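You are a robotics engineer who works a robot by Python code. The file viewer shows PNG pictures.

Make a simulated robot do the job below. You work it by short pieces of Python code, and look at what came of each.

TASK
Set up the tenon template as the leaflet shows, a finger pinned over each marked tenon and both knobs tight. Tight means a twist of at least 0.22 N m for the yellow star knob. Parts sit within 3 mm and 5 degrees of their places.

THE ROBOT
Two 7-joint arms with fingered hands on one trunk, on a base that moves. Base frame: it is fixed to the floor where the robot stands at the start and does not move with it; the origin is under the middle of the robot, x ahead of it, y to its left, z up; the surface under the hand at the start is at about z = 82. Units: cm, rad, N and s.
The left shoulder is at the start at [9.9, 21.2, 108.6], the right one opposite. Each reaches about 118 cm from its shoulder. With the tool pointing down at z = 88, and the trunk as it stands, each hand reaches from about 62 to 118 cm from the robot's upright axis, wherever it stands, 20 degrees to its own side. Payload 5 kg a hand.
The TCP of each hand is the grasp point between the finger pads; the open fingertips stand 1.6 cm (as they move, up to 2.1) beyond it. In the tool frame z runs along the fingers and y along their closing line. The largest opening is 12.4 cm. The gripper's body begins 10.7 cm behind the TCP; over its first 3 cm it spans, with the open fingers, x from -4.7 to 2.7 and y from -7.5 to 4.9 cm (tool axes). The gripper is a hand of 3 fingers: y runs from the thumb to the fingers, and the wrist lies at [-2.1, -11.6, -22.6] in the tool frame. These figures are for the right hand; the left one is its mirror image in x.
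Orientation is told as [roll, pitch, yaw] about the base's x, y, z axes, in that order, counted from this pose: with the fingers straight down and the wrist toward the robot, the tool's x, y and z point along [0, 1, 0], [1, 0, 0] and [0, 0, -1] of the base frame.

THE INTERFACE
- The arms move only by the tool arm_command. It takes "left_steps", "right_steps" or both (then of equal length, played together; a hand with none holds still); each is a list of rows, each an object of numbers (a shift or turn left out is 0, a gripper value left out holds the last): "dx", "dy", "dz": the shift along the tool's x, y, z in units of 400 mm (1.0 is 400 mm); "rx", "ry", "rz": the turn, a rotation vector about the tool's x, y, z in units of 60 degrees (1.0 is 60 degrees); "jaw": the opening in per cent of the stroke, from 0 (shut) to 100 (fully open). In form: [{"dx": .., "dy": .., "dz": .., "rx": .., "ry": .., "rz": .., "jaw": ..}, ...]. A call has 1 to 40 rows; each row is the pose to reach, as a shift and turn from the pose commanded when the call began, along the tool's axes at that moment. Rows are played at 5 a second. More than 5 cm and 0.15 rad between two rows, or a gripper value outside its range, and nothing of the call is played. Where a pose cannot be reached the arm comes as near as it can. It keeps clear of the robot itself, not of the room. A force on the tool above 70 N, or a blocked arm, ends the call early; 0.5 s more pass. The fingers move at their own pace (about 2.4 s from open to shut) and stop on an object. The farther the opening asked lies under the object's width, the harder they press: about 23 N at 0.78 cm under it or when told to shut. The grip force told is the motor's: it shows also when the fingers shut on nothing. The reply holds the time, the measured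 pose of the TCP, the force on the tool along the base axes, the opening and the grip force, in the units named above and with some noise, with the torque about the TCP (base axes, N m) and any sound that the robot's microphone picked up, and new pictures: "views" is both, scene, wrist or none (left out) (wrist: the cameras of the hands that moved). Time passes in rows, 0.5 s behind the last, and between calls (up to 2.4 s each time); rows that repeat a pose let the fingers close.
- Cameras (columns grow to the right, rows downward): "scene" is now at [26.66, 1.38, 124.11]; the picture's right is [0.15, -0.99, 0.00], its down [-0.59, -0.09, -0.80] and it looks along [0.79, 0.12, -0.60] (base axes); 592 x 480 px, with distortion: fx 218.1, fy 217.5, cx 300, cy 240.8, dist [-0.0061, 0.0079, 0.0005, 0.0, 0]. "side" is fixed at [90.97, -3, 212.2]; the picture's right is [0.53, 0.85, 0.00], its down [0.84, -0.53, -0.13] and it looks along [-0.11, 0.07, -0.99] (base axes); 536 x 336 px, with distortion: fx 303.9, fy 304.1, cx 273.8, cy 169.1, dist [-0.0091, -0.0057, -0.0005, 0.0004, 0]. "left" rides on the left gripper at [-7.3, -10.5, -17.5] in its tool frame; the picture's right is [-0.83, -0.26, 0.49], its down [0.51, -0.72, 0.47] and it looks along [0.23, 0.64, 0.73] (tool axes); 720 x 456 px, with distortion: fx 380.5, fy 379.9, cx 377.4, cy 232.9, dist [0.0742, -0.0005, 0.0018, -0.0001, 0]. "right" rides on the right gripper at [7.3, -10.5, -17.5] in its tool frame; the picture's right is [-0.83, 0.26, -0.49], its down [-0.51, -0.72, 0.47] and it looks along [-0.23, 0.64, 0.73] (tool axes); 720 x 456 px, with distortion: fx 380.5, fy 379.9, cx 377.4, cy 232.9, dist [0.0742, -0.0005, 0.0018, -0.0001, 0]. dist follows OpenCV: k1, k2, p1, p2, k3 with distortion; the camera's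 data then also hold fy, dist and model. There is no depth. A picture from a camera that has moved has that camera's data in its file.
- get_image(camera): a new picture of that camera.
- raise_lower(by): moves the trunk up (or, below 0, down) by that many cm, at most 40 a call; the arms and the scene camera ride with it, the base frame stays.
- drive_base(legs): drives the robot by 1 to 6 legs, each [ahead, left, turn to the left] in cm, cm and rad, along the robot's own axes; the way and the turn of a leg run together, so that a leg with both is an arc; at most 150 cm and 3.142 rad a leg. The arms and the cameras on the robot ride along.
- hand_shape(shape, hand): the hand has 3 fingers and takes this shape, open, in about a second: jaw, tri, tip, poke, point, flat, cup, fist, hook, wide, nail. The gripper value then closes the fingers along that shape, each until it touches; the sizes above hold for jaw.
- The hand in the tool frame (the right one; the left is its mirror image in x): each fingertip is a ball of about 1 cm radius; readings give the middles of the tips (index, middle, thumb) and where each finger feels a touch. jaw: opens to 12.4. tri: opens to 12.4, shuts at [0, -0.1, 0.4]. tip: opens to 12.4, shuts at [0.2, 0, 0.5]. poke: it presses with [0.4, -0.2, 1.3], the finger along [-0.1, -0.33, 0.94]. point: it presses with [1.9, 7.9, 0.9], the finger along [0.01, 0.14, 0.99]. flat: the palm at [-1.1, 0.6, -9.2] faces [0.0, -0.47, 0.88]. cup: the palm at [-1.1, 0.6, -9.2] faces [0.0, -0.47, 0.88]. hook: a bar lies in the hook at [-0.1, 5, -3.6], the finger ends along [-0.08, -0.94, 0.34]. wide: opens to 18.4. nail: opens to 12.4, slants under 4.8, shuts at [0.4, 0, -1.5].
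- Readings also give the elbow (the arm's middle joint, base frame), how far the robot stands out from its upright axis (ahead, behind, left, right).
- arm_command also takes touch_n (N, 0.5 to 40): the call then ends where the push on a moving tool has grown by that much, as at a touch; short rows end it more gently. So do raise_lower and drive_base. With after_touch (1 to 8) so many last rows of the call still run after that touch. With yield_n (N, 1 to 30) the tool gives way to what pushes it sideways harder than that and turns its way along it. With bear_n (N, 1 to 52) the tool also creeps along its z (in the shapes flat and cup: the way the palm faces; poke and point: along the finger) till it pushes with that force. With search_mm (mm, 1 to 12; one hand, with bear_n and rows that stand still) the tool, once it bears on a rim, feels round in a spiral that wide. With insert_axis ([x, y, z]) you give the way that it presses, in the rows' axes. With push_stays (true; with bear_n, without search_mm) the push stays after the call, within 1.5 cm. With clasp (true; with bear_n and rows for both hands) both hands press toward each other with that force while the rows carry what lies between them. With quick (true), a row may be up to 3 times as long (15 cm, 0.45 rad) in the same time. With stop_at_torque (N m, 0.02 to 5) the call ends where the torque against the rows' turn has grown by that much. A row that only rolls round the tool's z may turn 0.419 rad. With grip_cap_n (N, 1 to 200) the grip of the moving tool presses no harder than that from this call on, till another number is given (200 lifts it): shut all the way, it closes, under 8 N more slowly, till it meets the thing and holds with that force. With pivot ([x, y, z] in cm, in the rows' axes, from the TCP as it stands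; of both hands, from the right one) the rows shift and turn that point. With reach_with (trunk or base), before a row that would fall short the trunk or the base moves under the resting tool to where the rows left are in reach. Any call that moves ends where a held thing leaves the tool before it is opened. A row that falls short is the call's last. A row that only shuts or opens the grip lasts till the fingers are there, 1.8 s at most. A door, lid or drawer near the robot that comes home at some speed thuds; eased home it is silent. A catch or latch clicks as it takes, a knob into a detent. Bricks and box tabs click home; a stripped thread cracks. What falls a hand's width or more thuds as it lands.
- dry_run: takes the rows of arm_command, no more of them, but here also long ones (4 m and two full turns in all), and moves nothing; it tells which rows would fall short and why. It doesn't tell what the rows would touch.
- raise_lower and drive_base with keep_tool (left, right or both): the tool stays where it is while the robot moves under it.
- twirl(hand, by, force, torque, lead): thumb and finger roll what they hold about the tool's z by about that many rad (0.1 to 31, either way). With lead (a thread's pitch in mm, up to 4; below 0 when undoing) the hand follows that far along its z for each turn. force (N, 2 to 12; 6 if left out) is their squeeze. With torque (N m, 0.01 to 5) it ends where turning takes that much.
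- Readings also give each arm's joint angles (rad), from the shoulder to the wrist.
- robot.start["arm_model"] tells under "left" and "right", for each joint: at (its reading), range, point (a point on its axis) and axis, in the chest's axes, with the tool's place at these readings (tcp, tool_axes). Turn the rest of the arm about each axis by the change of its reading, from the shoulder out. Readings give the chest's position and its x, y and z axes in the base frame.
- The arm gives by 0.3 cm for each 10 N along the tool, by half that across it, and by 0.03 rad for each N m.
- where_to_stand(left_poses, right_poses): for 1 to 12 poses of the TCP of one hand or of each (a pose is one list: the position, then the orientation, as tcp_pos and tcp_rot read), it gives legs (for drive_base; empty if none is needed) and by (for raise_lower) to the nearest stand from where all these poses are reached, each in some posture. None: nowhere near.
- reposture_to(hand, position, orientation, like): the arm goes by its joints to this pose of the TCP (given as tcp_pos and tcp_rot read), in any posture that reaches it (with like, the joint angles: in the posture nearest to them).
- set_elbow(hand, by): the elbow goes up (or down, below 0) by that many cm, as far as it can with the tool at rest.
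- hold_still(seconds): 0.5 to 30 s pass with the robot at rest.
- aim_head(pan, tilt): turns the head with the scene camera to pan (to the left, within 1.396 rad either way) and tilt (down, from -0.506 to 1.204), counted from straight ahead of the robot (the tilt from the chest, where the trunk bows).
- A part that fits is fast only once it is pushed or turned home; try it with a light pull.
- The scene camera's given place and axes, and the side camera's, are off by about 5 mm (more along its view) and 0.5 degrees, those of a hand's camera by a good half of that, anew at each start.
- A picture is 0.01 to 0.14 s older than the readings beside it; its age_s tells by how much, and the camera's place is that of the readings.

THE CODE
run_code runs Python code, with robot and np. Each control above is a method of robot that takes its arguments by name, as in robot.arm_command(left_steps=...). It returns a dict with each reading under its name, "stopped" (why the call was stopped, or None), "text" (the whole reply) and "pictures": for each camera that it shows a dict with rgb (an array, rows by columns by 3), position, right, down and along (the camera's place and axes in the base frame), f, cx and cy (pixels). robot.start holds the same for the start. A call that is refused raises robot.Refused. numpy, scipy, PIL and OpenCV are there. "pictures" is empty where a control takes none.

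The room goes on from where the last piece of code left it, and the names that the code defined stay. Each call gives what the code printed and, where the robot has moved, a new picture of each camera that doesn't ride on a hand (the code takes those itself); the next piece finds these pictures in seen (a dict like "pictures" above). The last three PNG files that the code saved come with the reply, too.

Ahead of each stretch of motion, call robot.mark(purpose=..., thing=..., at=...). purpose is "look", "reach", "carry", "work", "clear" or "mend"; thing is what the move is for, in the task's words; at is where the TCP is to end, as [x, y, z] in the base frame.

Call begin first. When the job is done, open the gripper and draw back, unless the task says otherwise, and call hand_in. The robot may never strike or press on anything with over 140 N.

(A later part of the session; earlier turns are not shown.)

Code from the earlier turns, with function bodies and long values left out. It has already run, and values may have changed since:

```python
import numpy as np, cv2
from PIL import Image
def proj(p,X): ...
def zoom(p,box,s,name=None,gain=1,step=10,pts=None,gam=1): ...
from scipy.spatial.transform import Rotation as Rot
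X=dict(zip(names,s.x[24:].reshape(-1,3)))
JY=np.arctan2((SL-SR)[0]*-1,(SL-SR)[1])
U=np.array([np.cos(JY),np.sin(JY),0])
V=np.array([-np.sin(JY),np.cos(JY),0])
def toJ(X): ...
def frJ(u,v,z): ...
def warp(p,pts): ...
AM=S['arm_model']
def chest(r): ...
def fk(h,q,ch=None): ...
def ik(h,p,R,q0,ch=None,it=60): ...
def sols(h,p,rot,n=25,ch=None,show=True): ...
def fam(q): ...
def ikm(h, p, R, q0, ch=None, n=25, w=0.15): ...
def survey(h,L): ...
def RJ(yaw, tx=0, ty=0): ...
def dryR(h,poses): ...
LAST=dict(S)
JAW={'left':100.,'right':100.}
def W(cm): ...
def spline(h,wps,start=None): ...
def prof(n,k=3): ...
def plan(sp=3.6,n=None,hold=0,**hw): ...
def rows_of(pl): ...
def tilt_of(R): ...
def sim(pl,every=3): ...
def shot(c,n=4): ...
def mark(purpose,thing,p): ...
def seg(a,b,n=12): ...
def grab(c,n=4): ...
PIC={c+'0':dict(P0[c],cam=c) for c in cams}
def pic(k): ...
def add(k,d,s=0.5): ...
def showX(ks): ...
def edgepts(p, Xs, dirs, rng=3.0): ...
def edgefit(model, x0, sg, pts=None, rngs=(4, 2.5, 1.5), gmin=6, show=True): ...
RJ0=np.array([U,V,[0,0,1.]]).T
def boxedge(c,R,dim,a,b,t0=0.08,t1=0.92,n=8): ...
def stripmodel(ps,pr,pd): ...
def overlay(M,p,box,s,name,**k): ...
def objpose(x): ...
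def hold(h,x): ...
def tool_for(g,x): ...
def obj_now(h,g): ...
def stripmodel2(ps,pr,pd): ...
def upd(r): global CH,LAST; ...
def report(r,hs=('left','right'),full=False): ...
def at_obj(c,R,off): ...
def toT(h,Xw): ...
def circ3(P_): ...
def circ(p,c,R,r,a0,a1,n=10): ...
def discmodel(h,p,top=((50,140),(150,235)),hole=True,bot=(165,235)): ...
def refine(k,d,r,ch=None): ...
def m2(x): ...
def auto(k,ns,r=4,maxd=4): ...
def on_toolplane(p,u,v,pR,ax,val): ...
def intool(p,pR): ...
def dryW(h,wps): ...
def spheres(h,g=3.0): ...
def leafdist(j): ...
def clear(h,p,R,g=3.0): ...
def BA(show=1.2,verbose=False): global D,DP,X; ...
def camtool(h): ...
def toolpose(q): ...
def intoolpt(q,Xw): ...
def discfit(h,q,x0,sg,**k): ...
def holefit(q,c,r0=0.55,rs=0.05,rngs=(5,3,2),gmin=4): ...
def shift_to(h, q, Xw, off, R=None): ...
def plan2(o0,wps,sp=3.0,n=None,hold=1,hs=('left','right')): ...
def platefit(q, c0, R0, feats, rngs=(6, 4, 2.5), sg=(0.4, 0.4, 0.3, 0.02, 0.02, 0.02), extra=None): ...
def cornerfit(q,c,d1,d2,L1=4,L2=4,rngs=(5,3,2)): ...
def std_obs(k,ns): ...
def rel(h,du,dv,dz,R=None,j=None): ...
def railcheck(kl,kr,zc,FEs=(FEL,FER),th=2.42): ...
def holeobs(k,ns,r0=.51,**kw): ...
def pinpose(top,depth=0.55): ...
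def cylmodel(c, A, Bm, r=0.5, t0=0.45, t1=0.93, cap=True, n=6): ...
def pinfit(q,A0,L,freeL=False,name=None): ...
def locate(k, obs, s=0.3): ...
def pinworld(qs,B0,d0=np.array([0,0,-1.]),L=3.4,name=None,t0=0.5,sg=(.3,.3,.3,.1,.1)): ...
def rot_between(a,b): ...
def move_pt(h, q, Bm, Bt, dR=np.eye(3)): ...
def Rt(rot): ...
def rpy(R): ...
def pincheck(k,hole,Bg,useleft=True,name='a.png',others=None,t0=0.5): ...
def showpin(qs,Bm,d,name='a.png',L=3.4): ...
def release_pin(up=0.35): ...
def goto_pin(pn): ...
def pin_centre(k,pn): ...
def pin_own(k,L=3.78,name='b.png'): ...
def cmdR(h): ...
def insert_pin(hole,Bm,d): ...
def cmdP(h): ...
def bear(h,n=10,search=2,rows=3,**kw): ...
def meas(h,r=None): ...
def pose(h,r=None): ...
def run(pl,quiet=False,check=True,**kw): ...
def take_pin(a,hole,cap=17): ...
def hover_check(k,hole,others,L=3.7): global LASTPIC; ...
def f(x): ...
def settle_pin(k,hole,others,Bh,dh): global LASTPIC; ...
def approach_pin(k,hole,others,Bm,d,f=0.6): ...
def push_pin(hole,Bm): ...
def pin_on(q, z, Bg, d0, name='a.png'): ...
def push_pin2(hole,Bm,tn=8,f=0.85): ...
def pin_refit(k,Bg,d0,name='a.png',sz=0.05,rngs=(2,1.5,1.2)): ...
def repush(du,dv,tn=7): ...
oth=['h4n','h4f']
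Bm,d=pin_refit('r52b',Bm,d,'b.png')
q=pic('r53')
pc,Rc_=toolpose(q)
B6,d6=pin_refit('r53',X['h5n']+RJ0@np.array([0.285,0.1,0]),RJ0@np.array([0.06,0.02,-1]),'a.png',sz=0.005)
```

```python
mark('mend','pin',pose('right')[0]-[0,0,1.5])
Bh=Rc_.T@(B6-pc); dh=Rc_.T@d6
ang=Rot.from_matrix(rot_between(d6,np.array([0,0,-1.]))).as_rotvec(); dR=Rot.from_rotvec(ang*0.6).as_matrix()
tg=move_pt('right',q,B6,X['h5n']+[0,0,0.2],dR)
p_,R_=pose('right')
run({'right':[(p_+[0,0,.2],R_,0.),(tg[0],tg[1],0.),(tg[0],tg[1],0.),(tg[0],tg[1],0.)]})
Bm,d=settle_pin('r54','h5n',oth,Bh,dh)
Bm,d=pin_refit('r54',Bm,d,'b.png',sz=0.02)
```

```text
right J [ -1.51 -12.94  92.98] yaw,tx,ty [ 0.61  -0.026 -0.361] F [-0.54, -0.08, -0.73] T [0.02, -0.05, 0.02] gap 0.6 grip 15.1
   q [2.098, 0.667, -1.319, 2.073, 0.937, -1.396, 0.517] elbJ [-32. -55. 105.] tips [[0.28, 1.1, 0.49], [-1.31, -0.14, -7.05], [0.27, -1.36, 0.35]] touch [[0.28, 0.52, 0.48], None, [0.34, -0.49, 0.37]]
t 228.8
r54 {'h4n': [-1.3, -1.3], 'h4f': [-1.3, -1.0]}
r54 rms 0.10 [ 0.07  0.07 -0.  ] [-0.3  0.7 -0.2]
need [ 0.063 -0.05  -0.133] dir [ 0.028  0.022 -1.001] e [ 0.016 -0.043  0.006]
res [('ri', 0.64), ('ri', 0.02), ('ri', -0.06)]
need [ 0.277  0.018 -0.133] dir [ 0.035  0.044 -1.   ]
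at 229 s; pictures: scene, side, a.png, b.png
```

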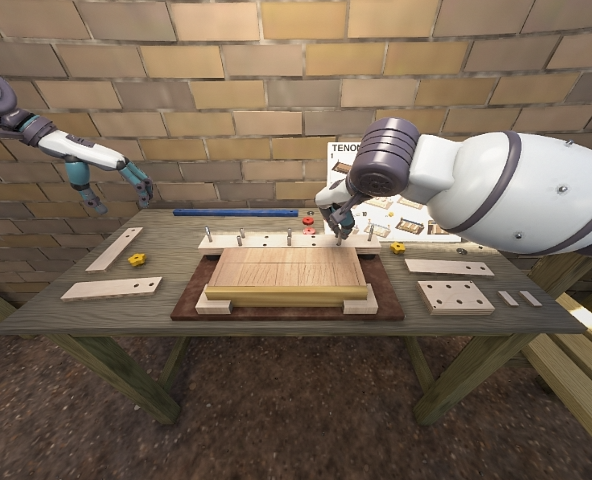

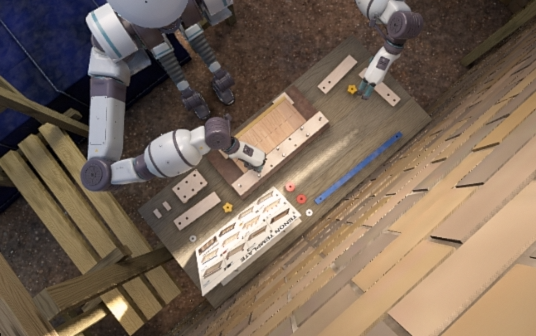

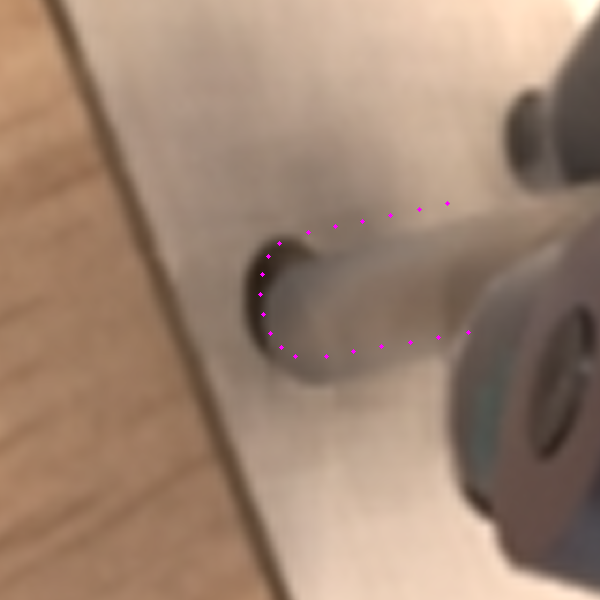

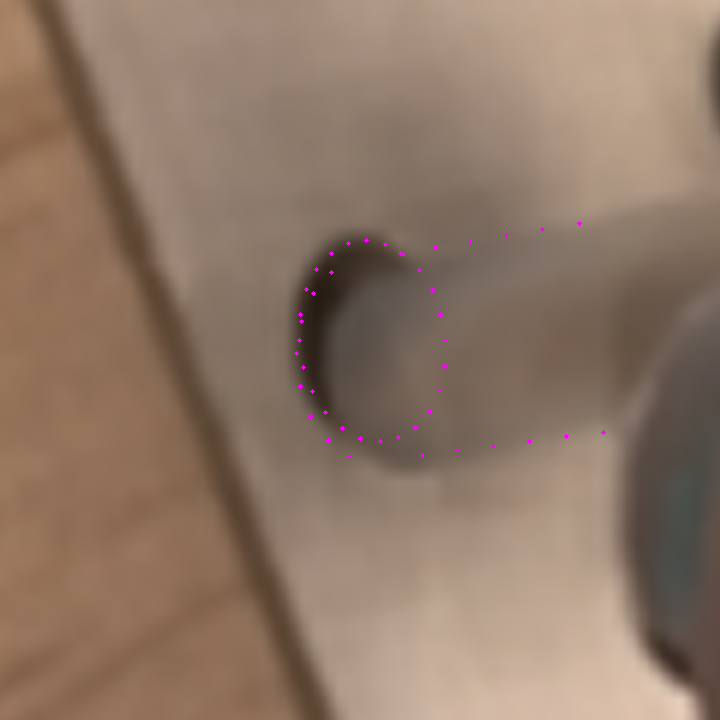

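```python
Bm,d=pin_refit('r54',X['h5n']+RJ0@np.array([-0.09,-0.15,0.133]),RJ0@np.array([0.0,-0.01,-1]),'b.png',sz=0.02,rngs=(1.5,1.2,1.2))
```

```text
res [('ri', 0.16), ('ri', -0.03), ('ri', -0.21)]
need [ 0.146  0.156 -0.133] dir [ 0.006 -0.015 -1.   ]
at 229 s; pictures: b.png
```

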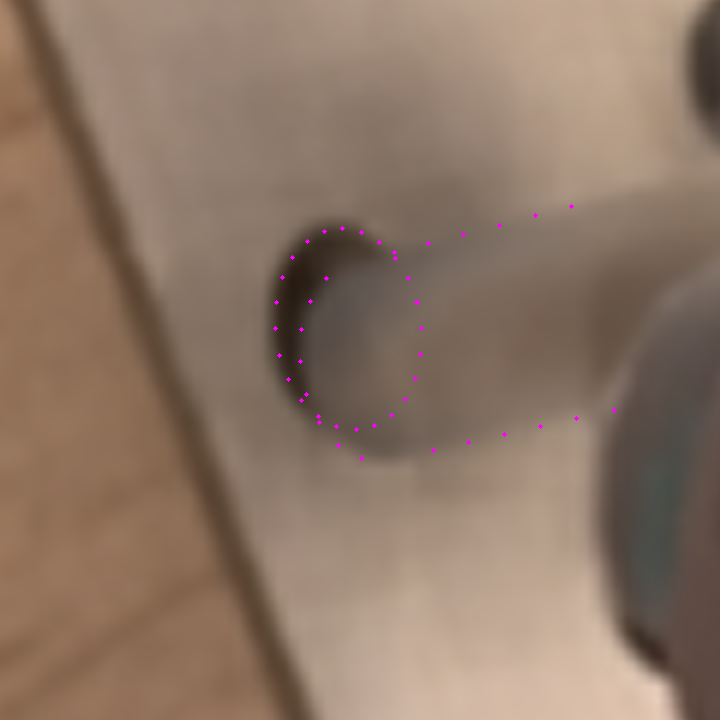

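```python
Bm=X['h5n']-RJ0@np.array([0.11,0.16,-0.12])
dep=push_pin2('h5n',Bm,tn=7,f=1.0)
PIC['r55']=grab('right'); zoom(PIC['r55'],(280,270,400,370),7,'c.png',step=0,gain=1.3)
```

```text
STOPPED: stopped in row 7 (right hand): the force on the tool changed by as much as was asked; the commanded pose now lies on the row's line, as far along as the tool got
right J [ -1.42 -12.83  92.7 ] yaw,tx,ty [ 0.61  -0.026 -0.361] F [0.6, 0.6, 1.9] T [0.05, -0.03, 0.0] gap 0.65 grip 14.7
   q [2.091, 0.661, -1.319, 2.072, 0.932, -1.396, 0.517] elbJ [-32. -55. 105.] tips [[0.24, 1.24, 0.51], [-1.31, -0.14, -7.05], [-0.01, -1.33, 0.32]] touch [[0.13, 0.49, 0.43], None, [0.15, -0.56, 0.24]]
t 230.7
depth 0.16
at 231 s; pictures: scene, side, c.png
```

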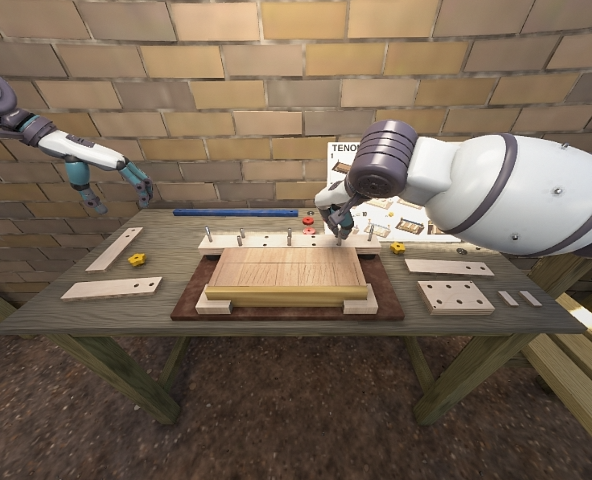

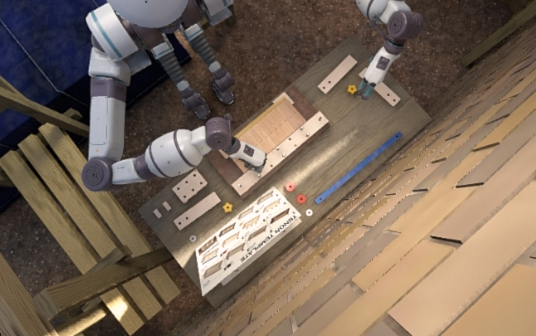

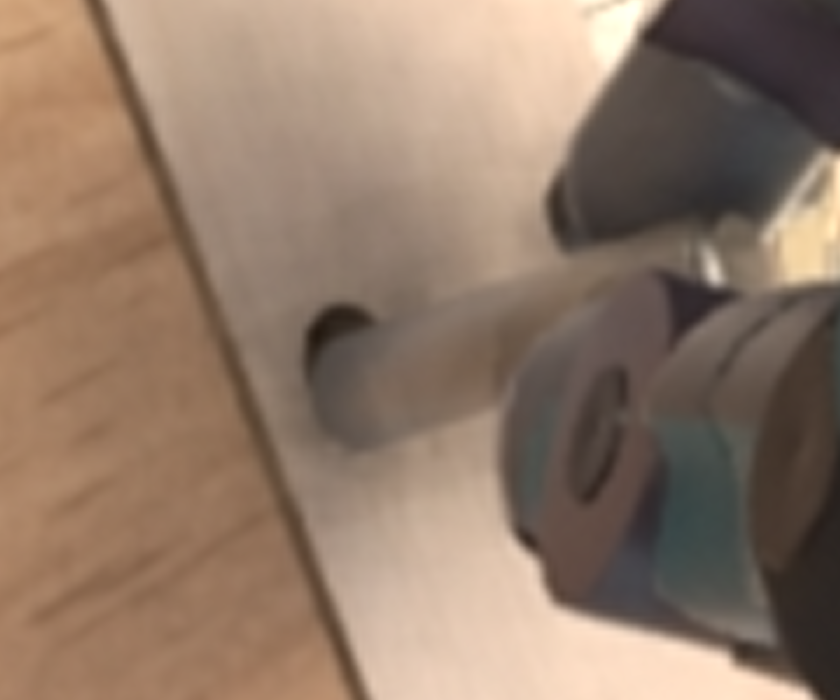

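```python
locate('r55',holeobs('r55',oth)); q=pic('r55'); pc,Rc_=toolpose(q)
B6,d6=pin_refit('r55',X['h5n']+RJ0@np.array([-0.15,-0.2,0]),RJ0@np.array([-0.03,-0.08,-1]),'a.png',sz=0.005)
print(Rc_.T@(B6-pc),toJ(pc),toJ(pose('right')[0]))
```

```text
r55 {'h4n': [1.8, -1.6], 'h4f': [1.5, -1.3]}
r55 rms 0.06 [-0.09  0.08 -0.02] [-0.4 -0.5 -0.2]
res [('ri', 0.04), ('ri', 0.24), ('ri', -0.08)]
need [0.201 0.204 0.   ] dir [-0.03  -0.078 -1.   ]
[ 1.456 -0.409  3.608] [ -1.378 -12.871  92.725] [ -1.435 -12.827  92.736]
at 231 s; pictures: scene, side, a.png
```

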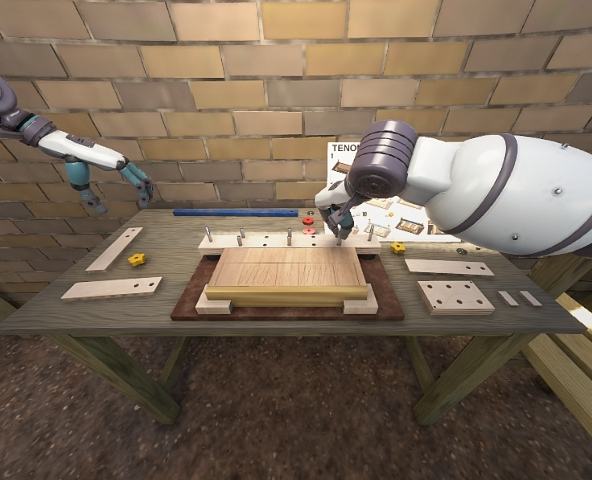

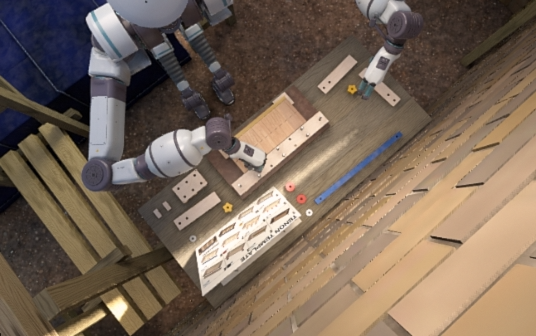

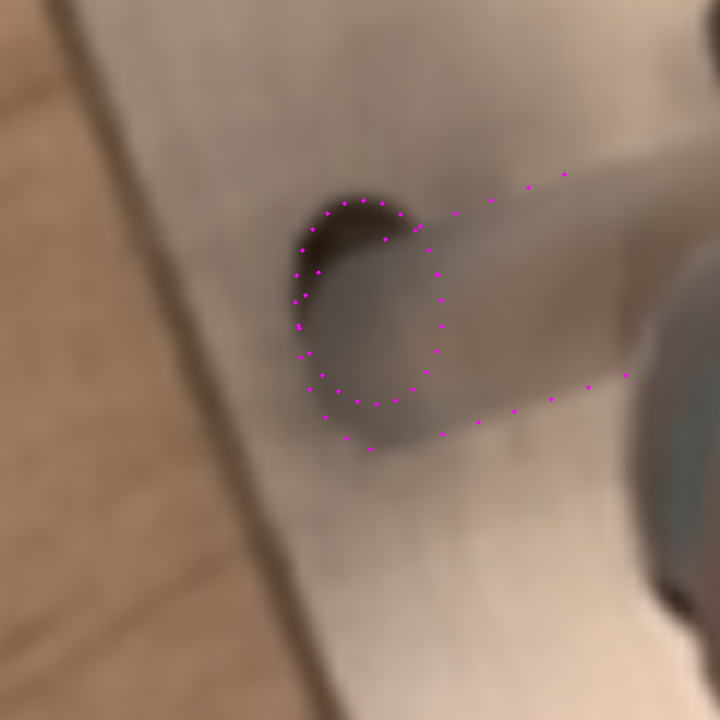

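```python
ax=pose('right')[1].T@np.array([0,0,-1.]); pz=meas('right')[0][2]
ps=[rel('right',.24*f,.27*f,0,j=0.) for f in(.3,.6,.9,1.1,1.1,1.1,1.0,1.0)]
run({'right':ps},bear_n=2.5,insert_axis=[float(x) for x in ax]); print('sank',pz-meas('right')[0][2])
PIC['r56']=grab('right'); zoom(PIC['r56'],(280,270,400,370),7,'c.png',step=0,gain=1.3)
```

```text
right J [ -1.16 -12.6   92.4 ] yaw,tx,ty [ 0.61  -0.026 -0.361] F [0.0, 0.5, -0.8] T [-0.01, 0.03, -0.02] gap 0.65 grip 15.1
   q [2.086, 0.656, -1.321, 2.065, 0.923, -1.393, 0.517] elbJ [-32. -55. 105.] tips [[0.44, 0.94, 0.49], [-1.31, -0.14, -7.05], [-0.2, -1.41, 0.26]] touch [[0.26, 0.3, 0.36], None, [0.13, -0.63, 0.33]]
t 232.8
sank 0.29999999999999716
at 233 s; pictures: scene, side, c.png
```

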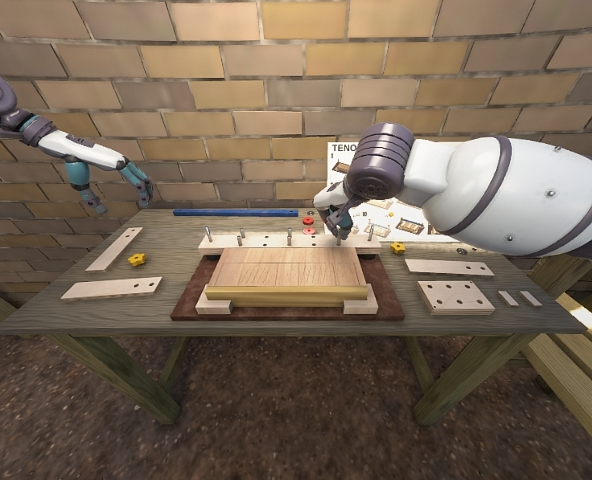

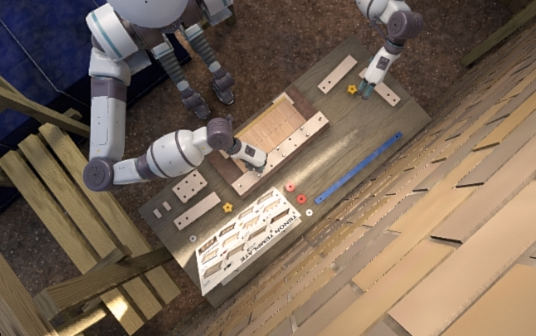

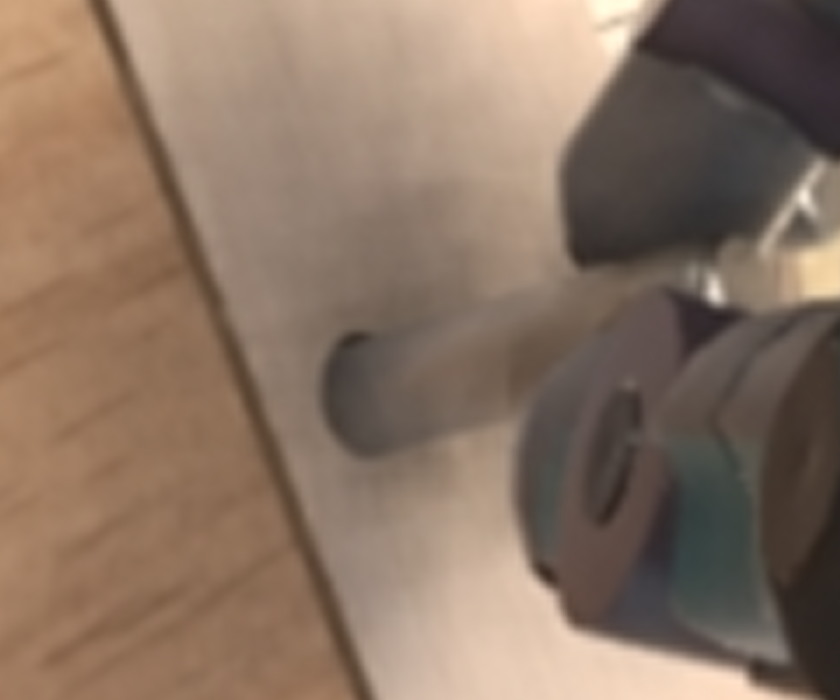

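```python
mark('carry','pin',pose('right')[0]-[0,0,1.3]); pz=meas('right')[0][2]
ps=[rel('right',-.15*f,-.1*f,z,j=0.) for f,z in((.6,-.2),(1,-.45),(1,-.75),(1,-1.05),(1,-1.3),(1,-1.5),(1,-1.6),(1,-1.6))]
run({'right':ps},touch_n=7); print('sank',pz-meas('right')[0][2])
PIC['r57']=grab('right'); zoom(PIC['r57'],(280,270,400,370),7,'c.png',step=0,gain=1.3)
```

```text
STOPPED: stopped in row 8 (right hand): the force on the tool changed by as much as was asked; the commanded pose now lies on the row's line, as far along as the tool got
right J [ -1.39 -12.64  91.27] yaw,tx,ty [ 0.61  -0.026 -0.363] F [0.0, -0.5, 2.5] T [0.02, 0.03, 0.0] gap 0.58 grip 14.8
   q [2.066, 0.66, -1.326, 2.072, 0.902, -1.386, 0.52] elbJ [-32. -55. 104.] tips [[0.17, 1.04, 0.44], [-1.31, -0.14, -7.05], [-0.01, -1.44, 0.3]] touch [[0.28, 0.3, 0.48], None, [-0.07, -0.6, 0.22]]
t 234.8
sank 1.1300000000000097
at 235 s; pictures: scene, side, c.png
```

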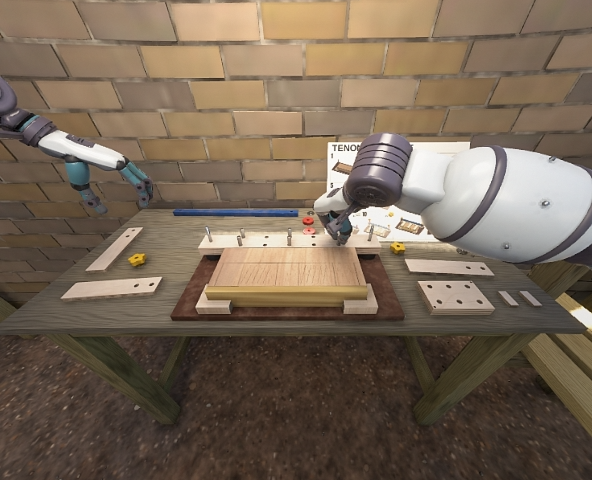

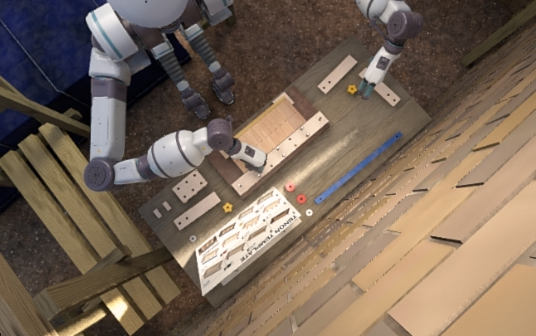

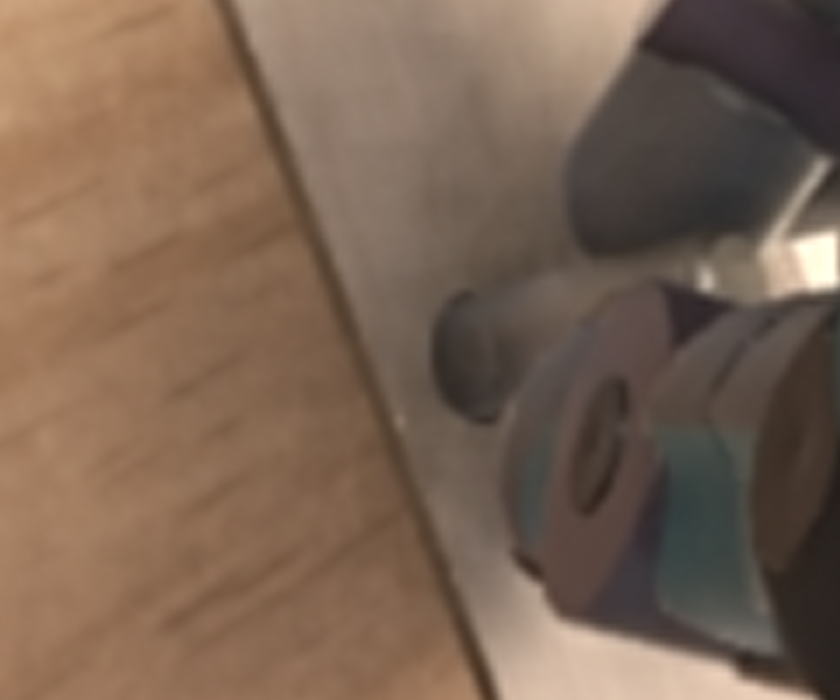

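```python
print({k:np.round(toJ(v),2).tolist() for k,v in X.items() if k[0]=='f' or k.startswith('h')})
print(list(PIC.keys()))
```

```text
{'fA1': [-10.18, 34.51, 83.24], 'fA2': [-10.52, 38.11, 83.24], 'fB1': [14.27, 54.47, 83.23], 'fB2': [10.64, 54.17, 83.23], 'fC1': [-4.85, -50.96, 83.24], 'fC2': [-4.54, -47.39, 83.24], 'fCa': [-0.97, -31.84, 83.24], 'fCb': [-5.9, -31.51, 83.23], 'fCc': [-7.39, -52.41, 83.24], 'fCd': [-2.51, -52.77, 83.24], 'h1n': [-1.58, 13.17, 88.82], 'h1f': [2.02, 13.18, 88.82], 'h2n': [-1.56, 6.68, 88.82], 'h2f': [2.04, 6.7, 88.82], 'h3n': [-1.53, 0.2, 88.82], 'h3f': [2.07, 0.21, 88.82], 'h4n': [-1.5, -6.29, 88.82], 'h4f': [2.1, -6.27, 88.82], 'h5n': [-1.48, -12.77, 88.82], 'h5f': [2.12, -12.76, 88.82]}
['scene0', 'side0', 'left0', 'right0', 'left1', 'right1', 'r2', 'r3', 's3', 'd3', 'r4', 's4', 'd4', 'r5', 's5', 'r6', 's6', 'l7', 'r8', 'l9', 'r9', 's9', 'l10', 'r10', 'r11', 'l11', 'l12', 'l13', 'l14', 's14', 'l15', 'l16', 'r16', 'l17', 'r17', 'l18', 'r18', 's18', 'l19', 'r19', 'l20', 'r20', 'l21', 'r21', 'l22', 'r22', 's22', 'r23', 'r24', 'r25', 's25', 'r26', 's26', 'l26', 'r27', 'l27', 'r28', 'r29', 'r30', 'l30', 'r31', 'l31', 's31', 'r32', 'l32', 'r33', 'r34', 'r35', 'l35', 'r36', 'sr36', 'r36b', 'r37', 's37', 'r38', 'r39', 'r40', 'r41', 'r42', 'sr42', 'r42b', 'r43', 'sr43', 'r44', 's44', 'd44', 'r45', 'r46', 's46', 'r47', 'r48', 'sr48', 'r48b', 'r49', 'r50', 'r51', 'r52', 'sr52', 'r52b', 'r53', 'r54', 'r55', 'r56', 'r57']
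at 235 s; pictures: none, as the robot has not moved
```

```python
ims=[np.clip(np.asarray(PIC[k]['rgb']),0,255).astype(np.uint8) for k in('right1','r2','r3','r4')]
Image.fromarray(np.vstack([np.hstack(ims[:2]),np.hstack(ims[2:])])).save('a.png')
def fgrip(h,near,far,end,back=0.0):
    # TCP pose for a finger whose holes lie at near (toward the tail) and far; end=+1: hole end toward tool +x
    a=(far-near); a[2]=0; a/=np.linalg.norm(a); x=a*end; yaw=np.arctan2(x[1],x[0])-np.pi/2-JY; yaw=(yaw+np.pi)%(2*np.pi)-np.pi
    return yaw,a
for nm,h,n_,f_,e in(('B','left','fB2','fB1',1),('A','right','fA2','fA1',-1),('A','left','fA2','fA1',-1),('C','right','fC2','fC1',-1)):
    print(nm,h,fgrip(h,X[n_].copy(),X[f_].copy(),e)[0])
print('B left',dryW('left',[(frJ(10.5,54.2,90),RJ(-1.49)),(frJ(10.5,54.2,83.6),RJ(-1.49))]))
print('B left place1',dryW('left',[(frJ(10.5,54.2,83.6),RJ(-1.49)),(frJ(5,35,97),RJ(-1.5)),(frJ(-1,13,89.2),RJ(-1.57))]))
print('B left place3',dryW('left',[(frJ(10.5,54.2,83.6),RJ(-1.49)),(frJ(5,35,97),RJ(-1.5)),(frJ(-1,0,89.2),RJ(-1.57))]))
print('A left',dryW('left',[(frJ(-10.5,38,92),RJ(0.09)),(frJ(-10.5,38,83.6),RJ(0.09))]))
print('A left place1',dryW('left',[(frJ(-10.5,38,83.6),RJ(0.09)),(frJ(-5,25,97),RJ(0.8)),(frJ(-1,13,89.2),RJ(1.57))]))
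print('C right',dryW('right',[(frJ(-6,-30,98),RJ(0.3)),(frJ(-4.6,-48,90),RJ(-0.09)),(frJ(-4.6,-48,83.6),RJ(-0.09))]))
print('C right place',dryW('right',[(frJ(-6,-30,98),RJ(0.3)),(frJ(-4.6,-48,83.6),RJ(-0.09)),(frJ(-5,-30,97),RJ(0.8)),(frJ(-1,-13,89.2),RJ(1.57))]))
print('A right',dryW('right',[(frJ(-6,0,98),RJ(1.0)),(frJ(-10.5,38,92),RJ(0.09)),(frJ(-10.5,38,83.6),RJ(0.09))]))
print(AM['right']['range'],AM['left']['range'],LAST['left_joint angles'])
```

```text
B left -1.4892073727893709
A right 0.09443185040657598
A left 0.09443185040657598
C right -0.08656189758415422
B left ('every row is in reach', [1.86, 1.09, -0.98, 0.87, 1.92, -1.7, -1.55], 0.0, [-31.0, 56.0, 102.0], [12.0, 66.0, 106.0])
B left place1 ('every row is in reach', [1.83, 1.03, -1.02, 1.81, 1.86, -1.34, -0.71], 0.0, [-30.0, 54.0, 101.0], [1.0, 25.0, 112.0])
B left place3 ('every row is in reach', [1.89, 0.82, -1.08, 1.81, 1.73, -1.29, -0.51], 0.0, [-23.0, 47.0, 100.0], [1.0, 12.0, 112.0])
A left ('every row is in reach', [1.63, 1.71, -1.12, 2.31, 1.0, -1.05, 1.04], 0.0, [-56.0, 67.0, 112.0], [-22.0, 39.0, 106.0])
A left place1 ('every row is in reach', [2.51, 0.7, -1.9, 1.87, 1.55, -1.99, 2.8], 0.0, [-20.0, 42.0, 119.0], [-3.0, 1.0, 112.0])
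C right ('every row is in reach', [1.84, 1.24, -1.2, 1.96, 1.07, -1.13, 0.72], 0.0, [-56.0, -69.0, 103.0], [-16.0, -49.0, 106.0])
C right place ('every row is in reach', [1.96, 0.61, -1.17, 1.63, 1.82, -1.36, -0.74], 0.0, [-31.0, -53.0, 101.0], [1.0, -25.0, 112.0])
A right ('every row is in reach', [2.14, -0.35, -1.58, 1.46, 0.86, -1.58, 1.57], 0.0, [-21.0, -9.0, 106.0], [-22.0, 35.0, 106.0])
[[-1.15192, 2.96706], [-0.40143, 2.56563], [-2.56563, 2.56563], [0.03491, 2.51327], [-2.86234, 2.86234], [-2.00713, 2.00713], [-3.00197, 3.00197]] [[-1.15192, 2.96706], [-0.40143, 2.56563], [-2.56563, 2.56563], [0.03491, 2.51327], [-2.86234, 2.86234], [-2.00713, 2.00713], [-3.00197, 3.00197]] [1.868, 1.365, -0.897, 1.578, 1.939, -1.438, -0.735]
at 235 s; pictures: scene, side, a.png
```

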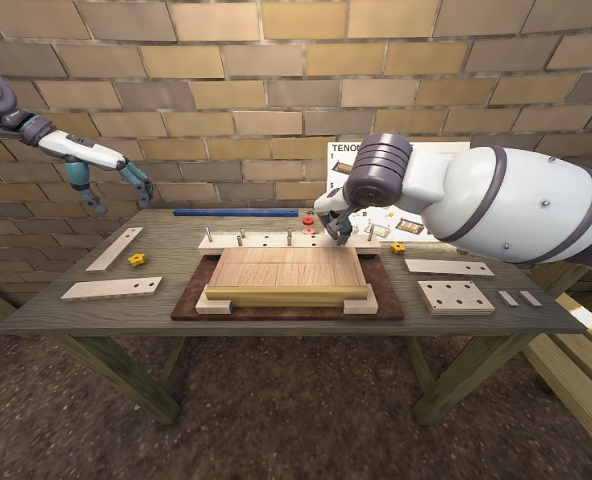

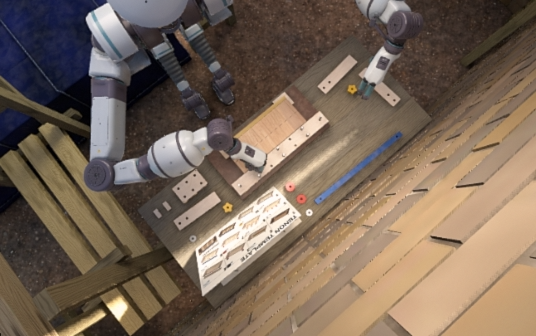

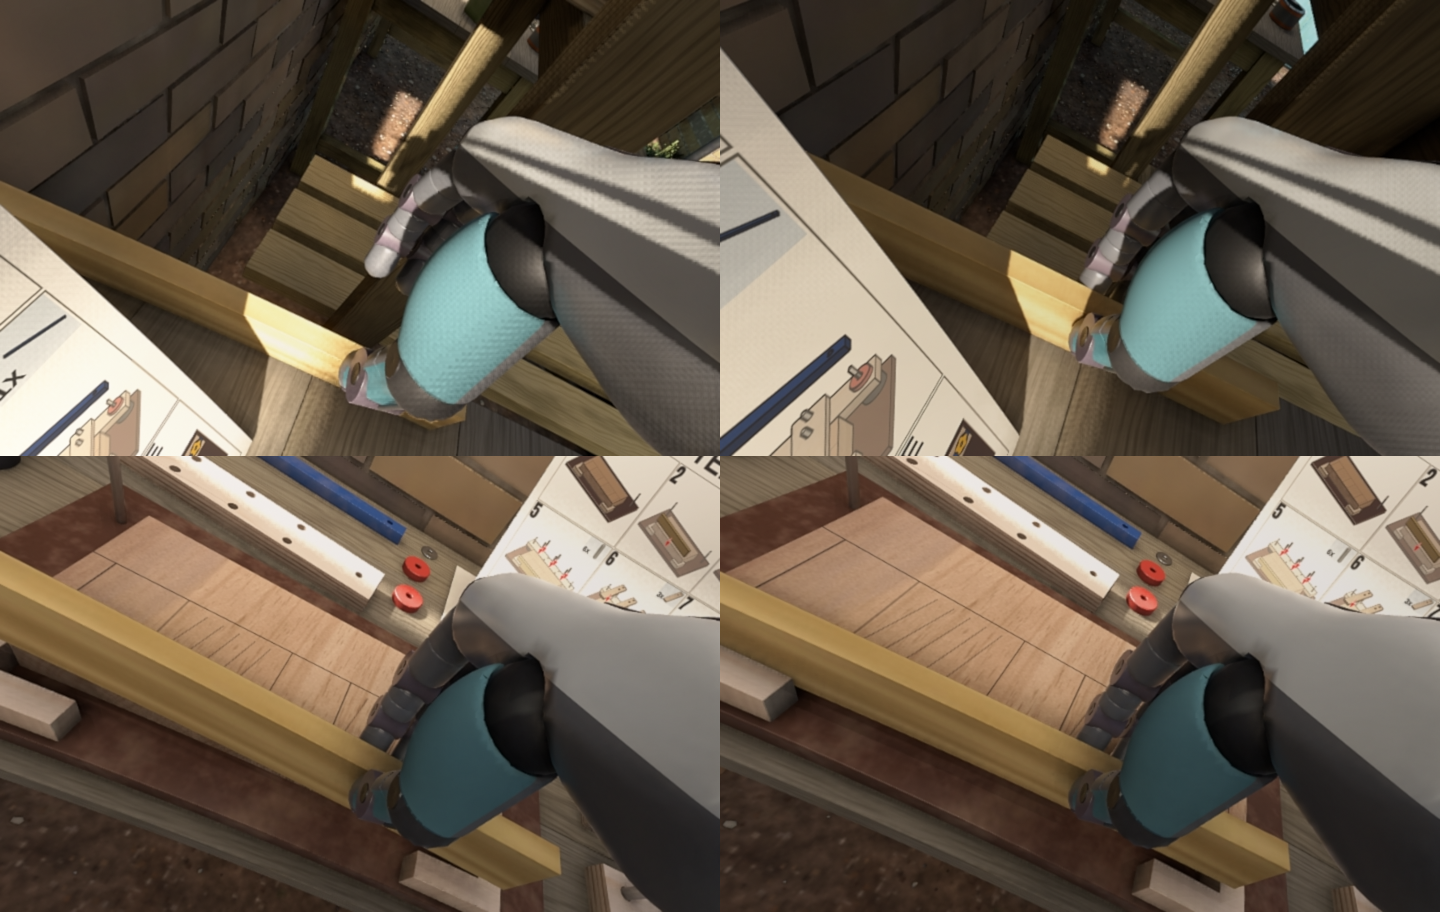

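```python
survey('left',[('A place1',frJ(-0.5,13,89.2),[0,0,JY+1.57]),('A pick',frJ(-10.4,37,83.6),[0,0,JY+0.09]),('B pick',frJ(11.3,54.2,83.4),[0,0,JY-1.49])])
survey('right',[('A pick',frJ(-10.4,37,83.6),[0,0,JY+0.09]),('A place3',frJ(-0.5,0,89.2),[0,0,JY+1.57])])
```

```text
A place1
    A+ m 0.05 [-0.45  2.52  0.98  1.85 -1.47  1.81 -0.36] [ 47.  47. 126.]
    A- m 0.04 [-0.44  2.52  0.97  1.85  1.67 -1.8   2.78] [ 46.  46. 127.]
    B+ m 0.18 [ 2.68  0.63 -2.14  1.85 -1.48  1.83 -0.36] [ 47.  47. 126.]
    B- m 0.19 [ 2.69  0.63 -2.15  1.85  1.66 -1.82  2.78] [ 47.  47. 126.]
A pick
    A+ m 0.19 [ 1.49  1.7  -0.98  2.32 -2.15  1.05 -2.07] [  9.  69. 113.]
    A- m 0.19 [ 1.24  1.74 -0.76  2.32  0.99 -1.01  1.1 ] [  9.  69. 115.]
    B+ m 0.19 [ 0.37  1.2   0.4   2.32 -2.22  1.44 -2.36] [ 9. 66. 93.]
    B- m 0.19 [ 0.48  1.08  0.37  2.32  0.88 -1.55  0.69] [10. 64. 87.]
B pick
    A+ m 0.44 [-0.71  2.07  1.01  0.82 -0.59  1.47  1.39] [ 35.  62. 113.]
    A- m 0.34 [-0.81  2.05  1.22  0.82  2.42 -1.51 -1.7 ] [ 35.  62. 111.]
    B+ m 0.48 [ 2.29  1.1  -1.83  0.82 -0.77  1.52  1.46] [ 35.  62. 110.]
    B- m 0.27 [ 1.82  1.05 -0.87  0.82  1.83 -1.74 -1.56] [ 35.  61. 101.]
A pick
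    B+ m 0.07 [ 2.18 -0.33 -1.61  1.49 -2.24  1.55 -1.54] [ 54.  -2. 108.]
    B- m 0.07 [ 2.06 -0.33 -1.52  1.49  0.78 -1.64  1.52] [ 53.  -2. 103.]
A place3
    B+ m 0.58 [ 2.33  0.45 -1.68  1.59 -1.05  0.99  2.42] [ 54. -39. 114.]
    B- m 0.44 [ 1.76  0.28 -0.87  1.59  1.48 -1.57 -0.59] [ 53. -32.  91.]
at 235 s; pictures: none, as the robot has not moved
```

```python
p_,R_=pose('right'); mark('clear','pin',p_+[0,0,5])
run({'right':[(p_+[0,0,0.05],R_,W(2.3))]*2},quiet=True,grip_cap_n=200); print(LAST['right_fingertips'],LAST['right_contact_force'],LAST['left_fingertips'])
FG={'B':('left','fB2','fB1',1,-0.5),'A':('left','fA2','fA1',-1,0.0),'C':('right','fC2','fC1',-1,0.5)}
def fpose(nm,z):
    h,n_,f_,e,xo=FG[nm]; yaw,a=fgrip(h,X[n_].copy(),X[f_].copy(),e); R=RJ(yaw)
    p=X[n_]-R[:,0]*xo; p[2]=z; return p,R
gC,RC=fpose('C',88.5); gB,RB=fpose('B',88.0)
p_,R_=pose('right'); j=toJ(p_)
wr=[(p_+[0,0,2.5],R_),(frJ(j[0]-3,j[1]-4,96.6),RJ(0.55,0,-0.3)),(frJ(-6.5,-27,96.5),RJ(0.3,0,-0.15)),(gC+[0,0,3]+V*2,RC),(gC,RC)]
wl=[(gB+[0,0,4]-V*2.5-U*2,RJ(-1.42)),(gB,RB,W(6.8))]
mark('reach','finger',gC)
pl=plan(sp=4,right=wr,left=wl,hold=1); run(pl)
upd(robot.hand_shape(shape='jaw',hand='right')); JAW['right']=100
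PIC['r58']=grab('right'); PIC['l58']=grab('left'); PIC['s58']=grab('scene',8)
zoom(PIC['r58'],(160,130,560,456),2.4,'a.png',step=0,gain=1.1,pts=proj(pic('r58'),np.array([X[k] for k in('fC1','fC2','fCa','fCb','fCc','fCd')])))
zoom(PIC['l58'],(180,130,580,456),2.4,'b.png',step=0,gain=1.1,pts=proj(pic('l58'),np.array([X[k] for k in('fB1','fB2')])))
zoom(PIC['s58'],(195,215,385,260),6,'c.png',step=0,gain=0.9,pts=proj(pic('s58'),np.array([X[n_]+[0,0,2.75] for n_ in('h1n','h1f','h3n','h3f','h5n','h5f')]+[X[n_] for n_ in('h2n','h2f','h4n','h4f')])))
```

```text
[[0.15, 2.11, 0.55], [-1.22, -0.33, -5.83], [-0.12, -2.17, 0.31]] [0.8, 0.0, -0.1] [[-0.82, 4.34, 0.46], [1.51, 4.47, 0.5], [0.05, -4.45, 0.37]]
right J [ -4.54 -47.88  88.44] yaw,tx,ty [-0.084  0.    -0.006] F [0.5, -0.6, -0.4] T [0.01, 0.0, 0.0] gap 2.36 grip 0.1
   q [1.913, 1.237, -1.173, 1.963, 1.129, -1.21, 0.689] elbJ [-55. -69. 105.] tips [[0.15, 2.11, 0.55], [-1.29, -0.44, -5.75], [-0.12, -2.17, 0.31]] touch None
left J [11.25 54.14 87.86] yaw,tx,ty [-1.488  0.001 -0.001] F [0.2, 0.0, 0.2] T [0.0, 0.04, 0.0] gap 6.78 grip 0.0
   q [1.923, 1.065, -0.939, 0.833, 1.866, -1.77, -1.524] elbJ [-30.  56. 103.] tips [[-0.82, 4.34, 0.46], [1.51, 4.47, 0.5], [0.05, -4.45, 0.37]] touch None
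t 240.2
at 241 s; pictures: scene, side, a.png, b.png, c.png
```

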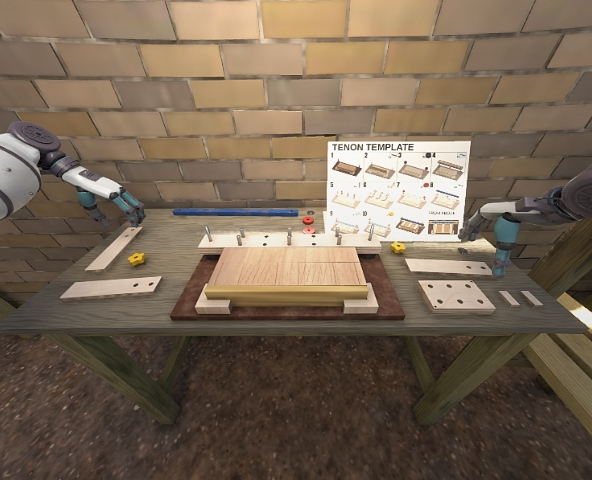

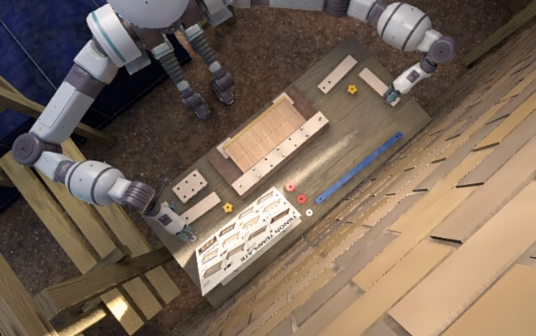

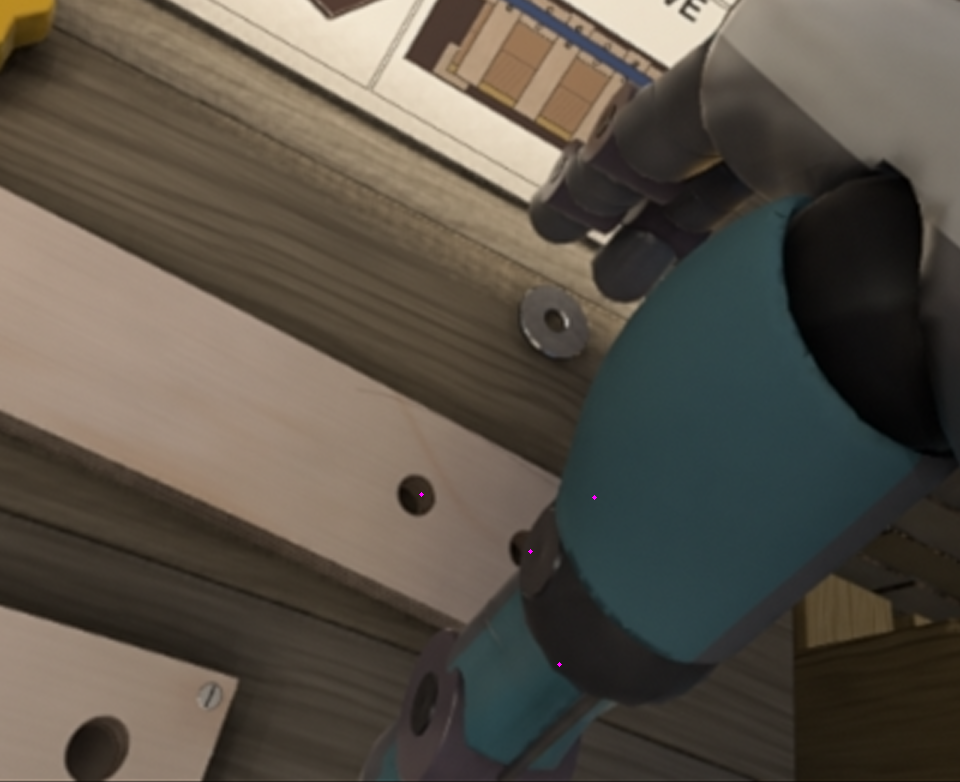

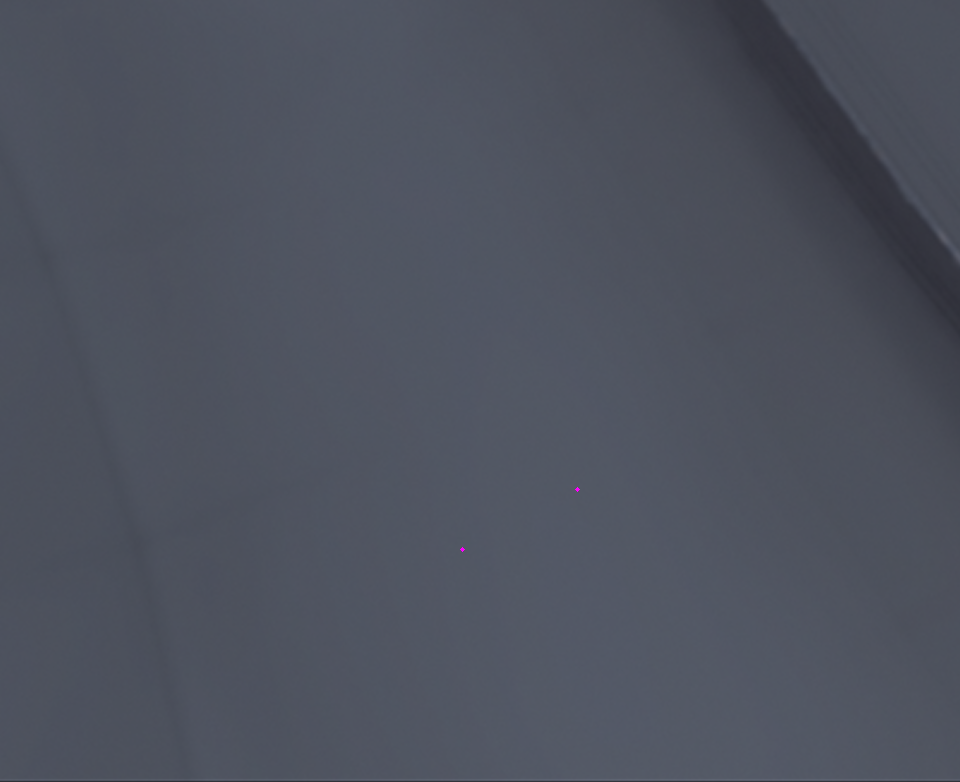

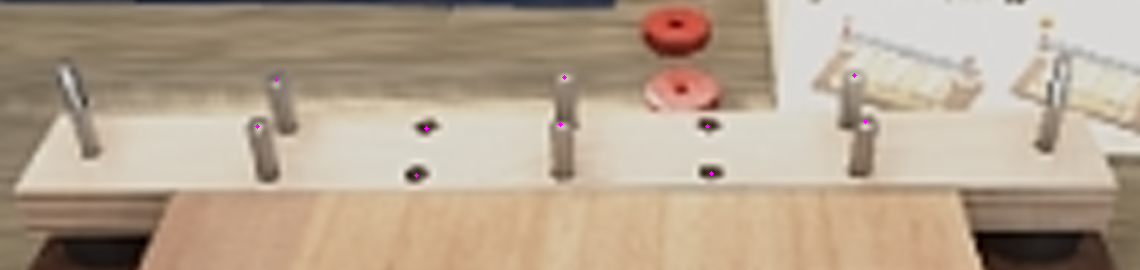

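```python
q=pic('r58'); c,r_=holefit(q,X['fC2'],0.55); print(toJ(c),r_)
pr=shift_to('right',q,c,[0.5,0,83.9-83.24],R=None)
gC2=(np.r_[pr[0][:2],83.9],pose('right')[1]); print(toJ(gC2[0]))
gB2=fpose('B',83.95)
mark('reach','finger',gC2[0]-[0,0,.4])
pl={'right':[],'left':[]}
p0,R0=pose('right'); p1,R1=pose('left')
for s in (0.05,0.15,0.3,0.5,0.7,0.87,0.97,1,1):
    pl['right'].append((p0+(gC2[0]-p0)*s,R0,W(6.6))); pl['left'].append((p1+(gB2[0]-p1)*s,R1,W(6.8)))
run(pl,touch_n=6)
PIC['r59']=grab('right'); PIC['d59']=grab('side',8); PIC['s59']=grab('scene',8)
zoom(PIC['r59'],(200,170,520,426),3,'a.png',step=0,gain=1.3)
uv=proj(pic('s59'),X['fB2']); zoom(PIC['s59'],np.r_[uv-35,uv+35],10,'b.png',step=0,pts=proj(pic('s59'),np.array([X['fB1'],X['fB2']])))
uv=proj(pic('d59'),X['fB2']); zoom(PIC['d59'],np.r_[uv-35,uv+35],10,'c.png',step=0,pts=proj(pic('d59'),np.array([X['fB1'],X['fB2']])))
```

```text
[ -4.602 -47.246  83.242] 0.5472088783244252
[ -4.635 -47.932  83.9  ]
right J [ -4.56 -48.    83.86] yaw,tx,ty [-0.086  0.002 -0.005] F [0.1, 0.2, -0.5] T [-0.01, 0.02, -0.01] gap 6.52 grip 0.1
   q [1.836, 1.239, -1.194, 1.962, 1.065, -1.138, 0.716] elbJ [-56. -69. 104.] tips [[0.84, 4.19, 0.5], [-1.49, 4.18, 0.46], [-0.02, -4.36, 0.38]] touch None
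left J [11.24 54.2  83.99] yaw,tx,ty [-1.488  0.001 -0.001] F [0.1, -0.3, -0.4] T [0.0, 0.0, -0.03] gap 6.78 grip 0.0
   q [1.857, 1.063, -0.946, 0.829, 1.88, -1.716, -1.56] elbJ [-30.  55. 102.] tips [[-0.82, 4.34, 0.46], [1.51, 4.47, 0.5], [0.05, -4.45, 0.37]] touch None
t 243.8
at 244 s; pictures: scene, side, a.png, b.png, c.png
```

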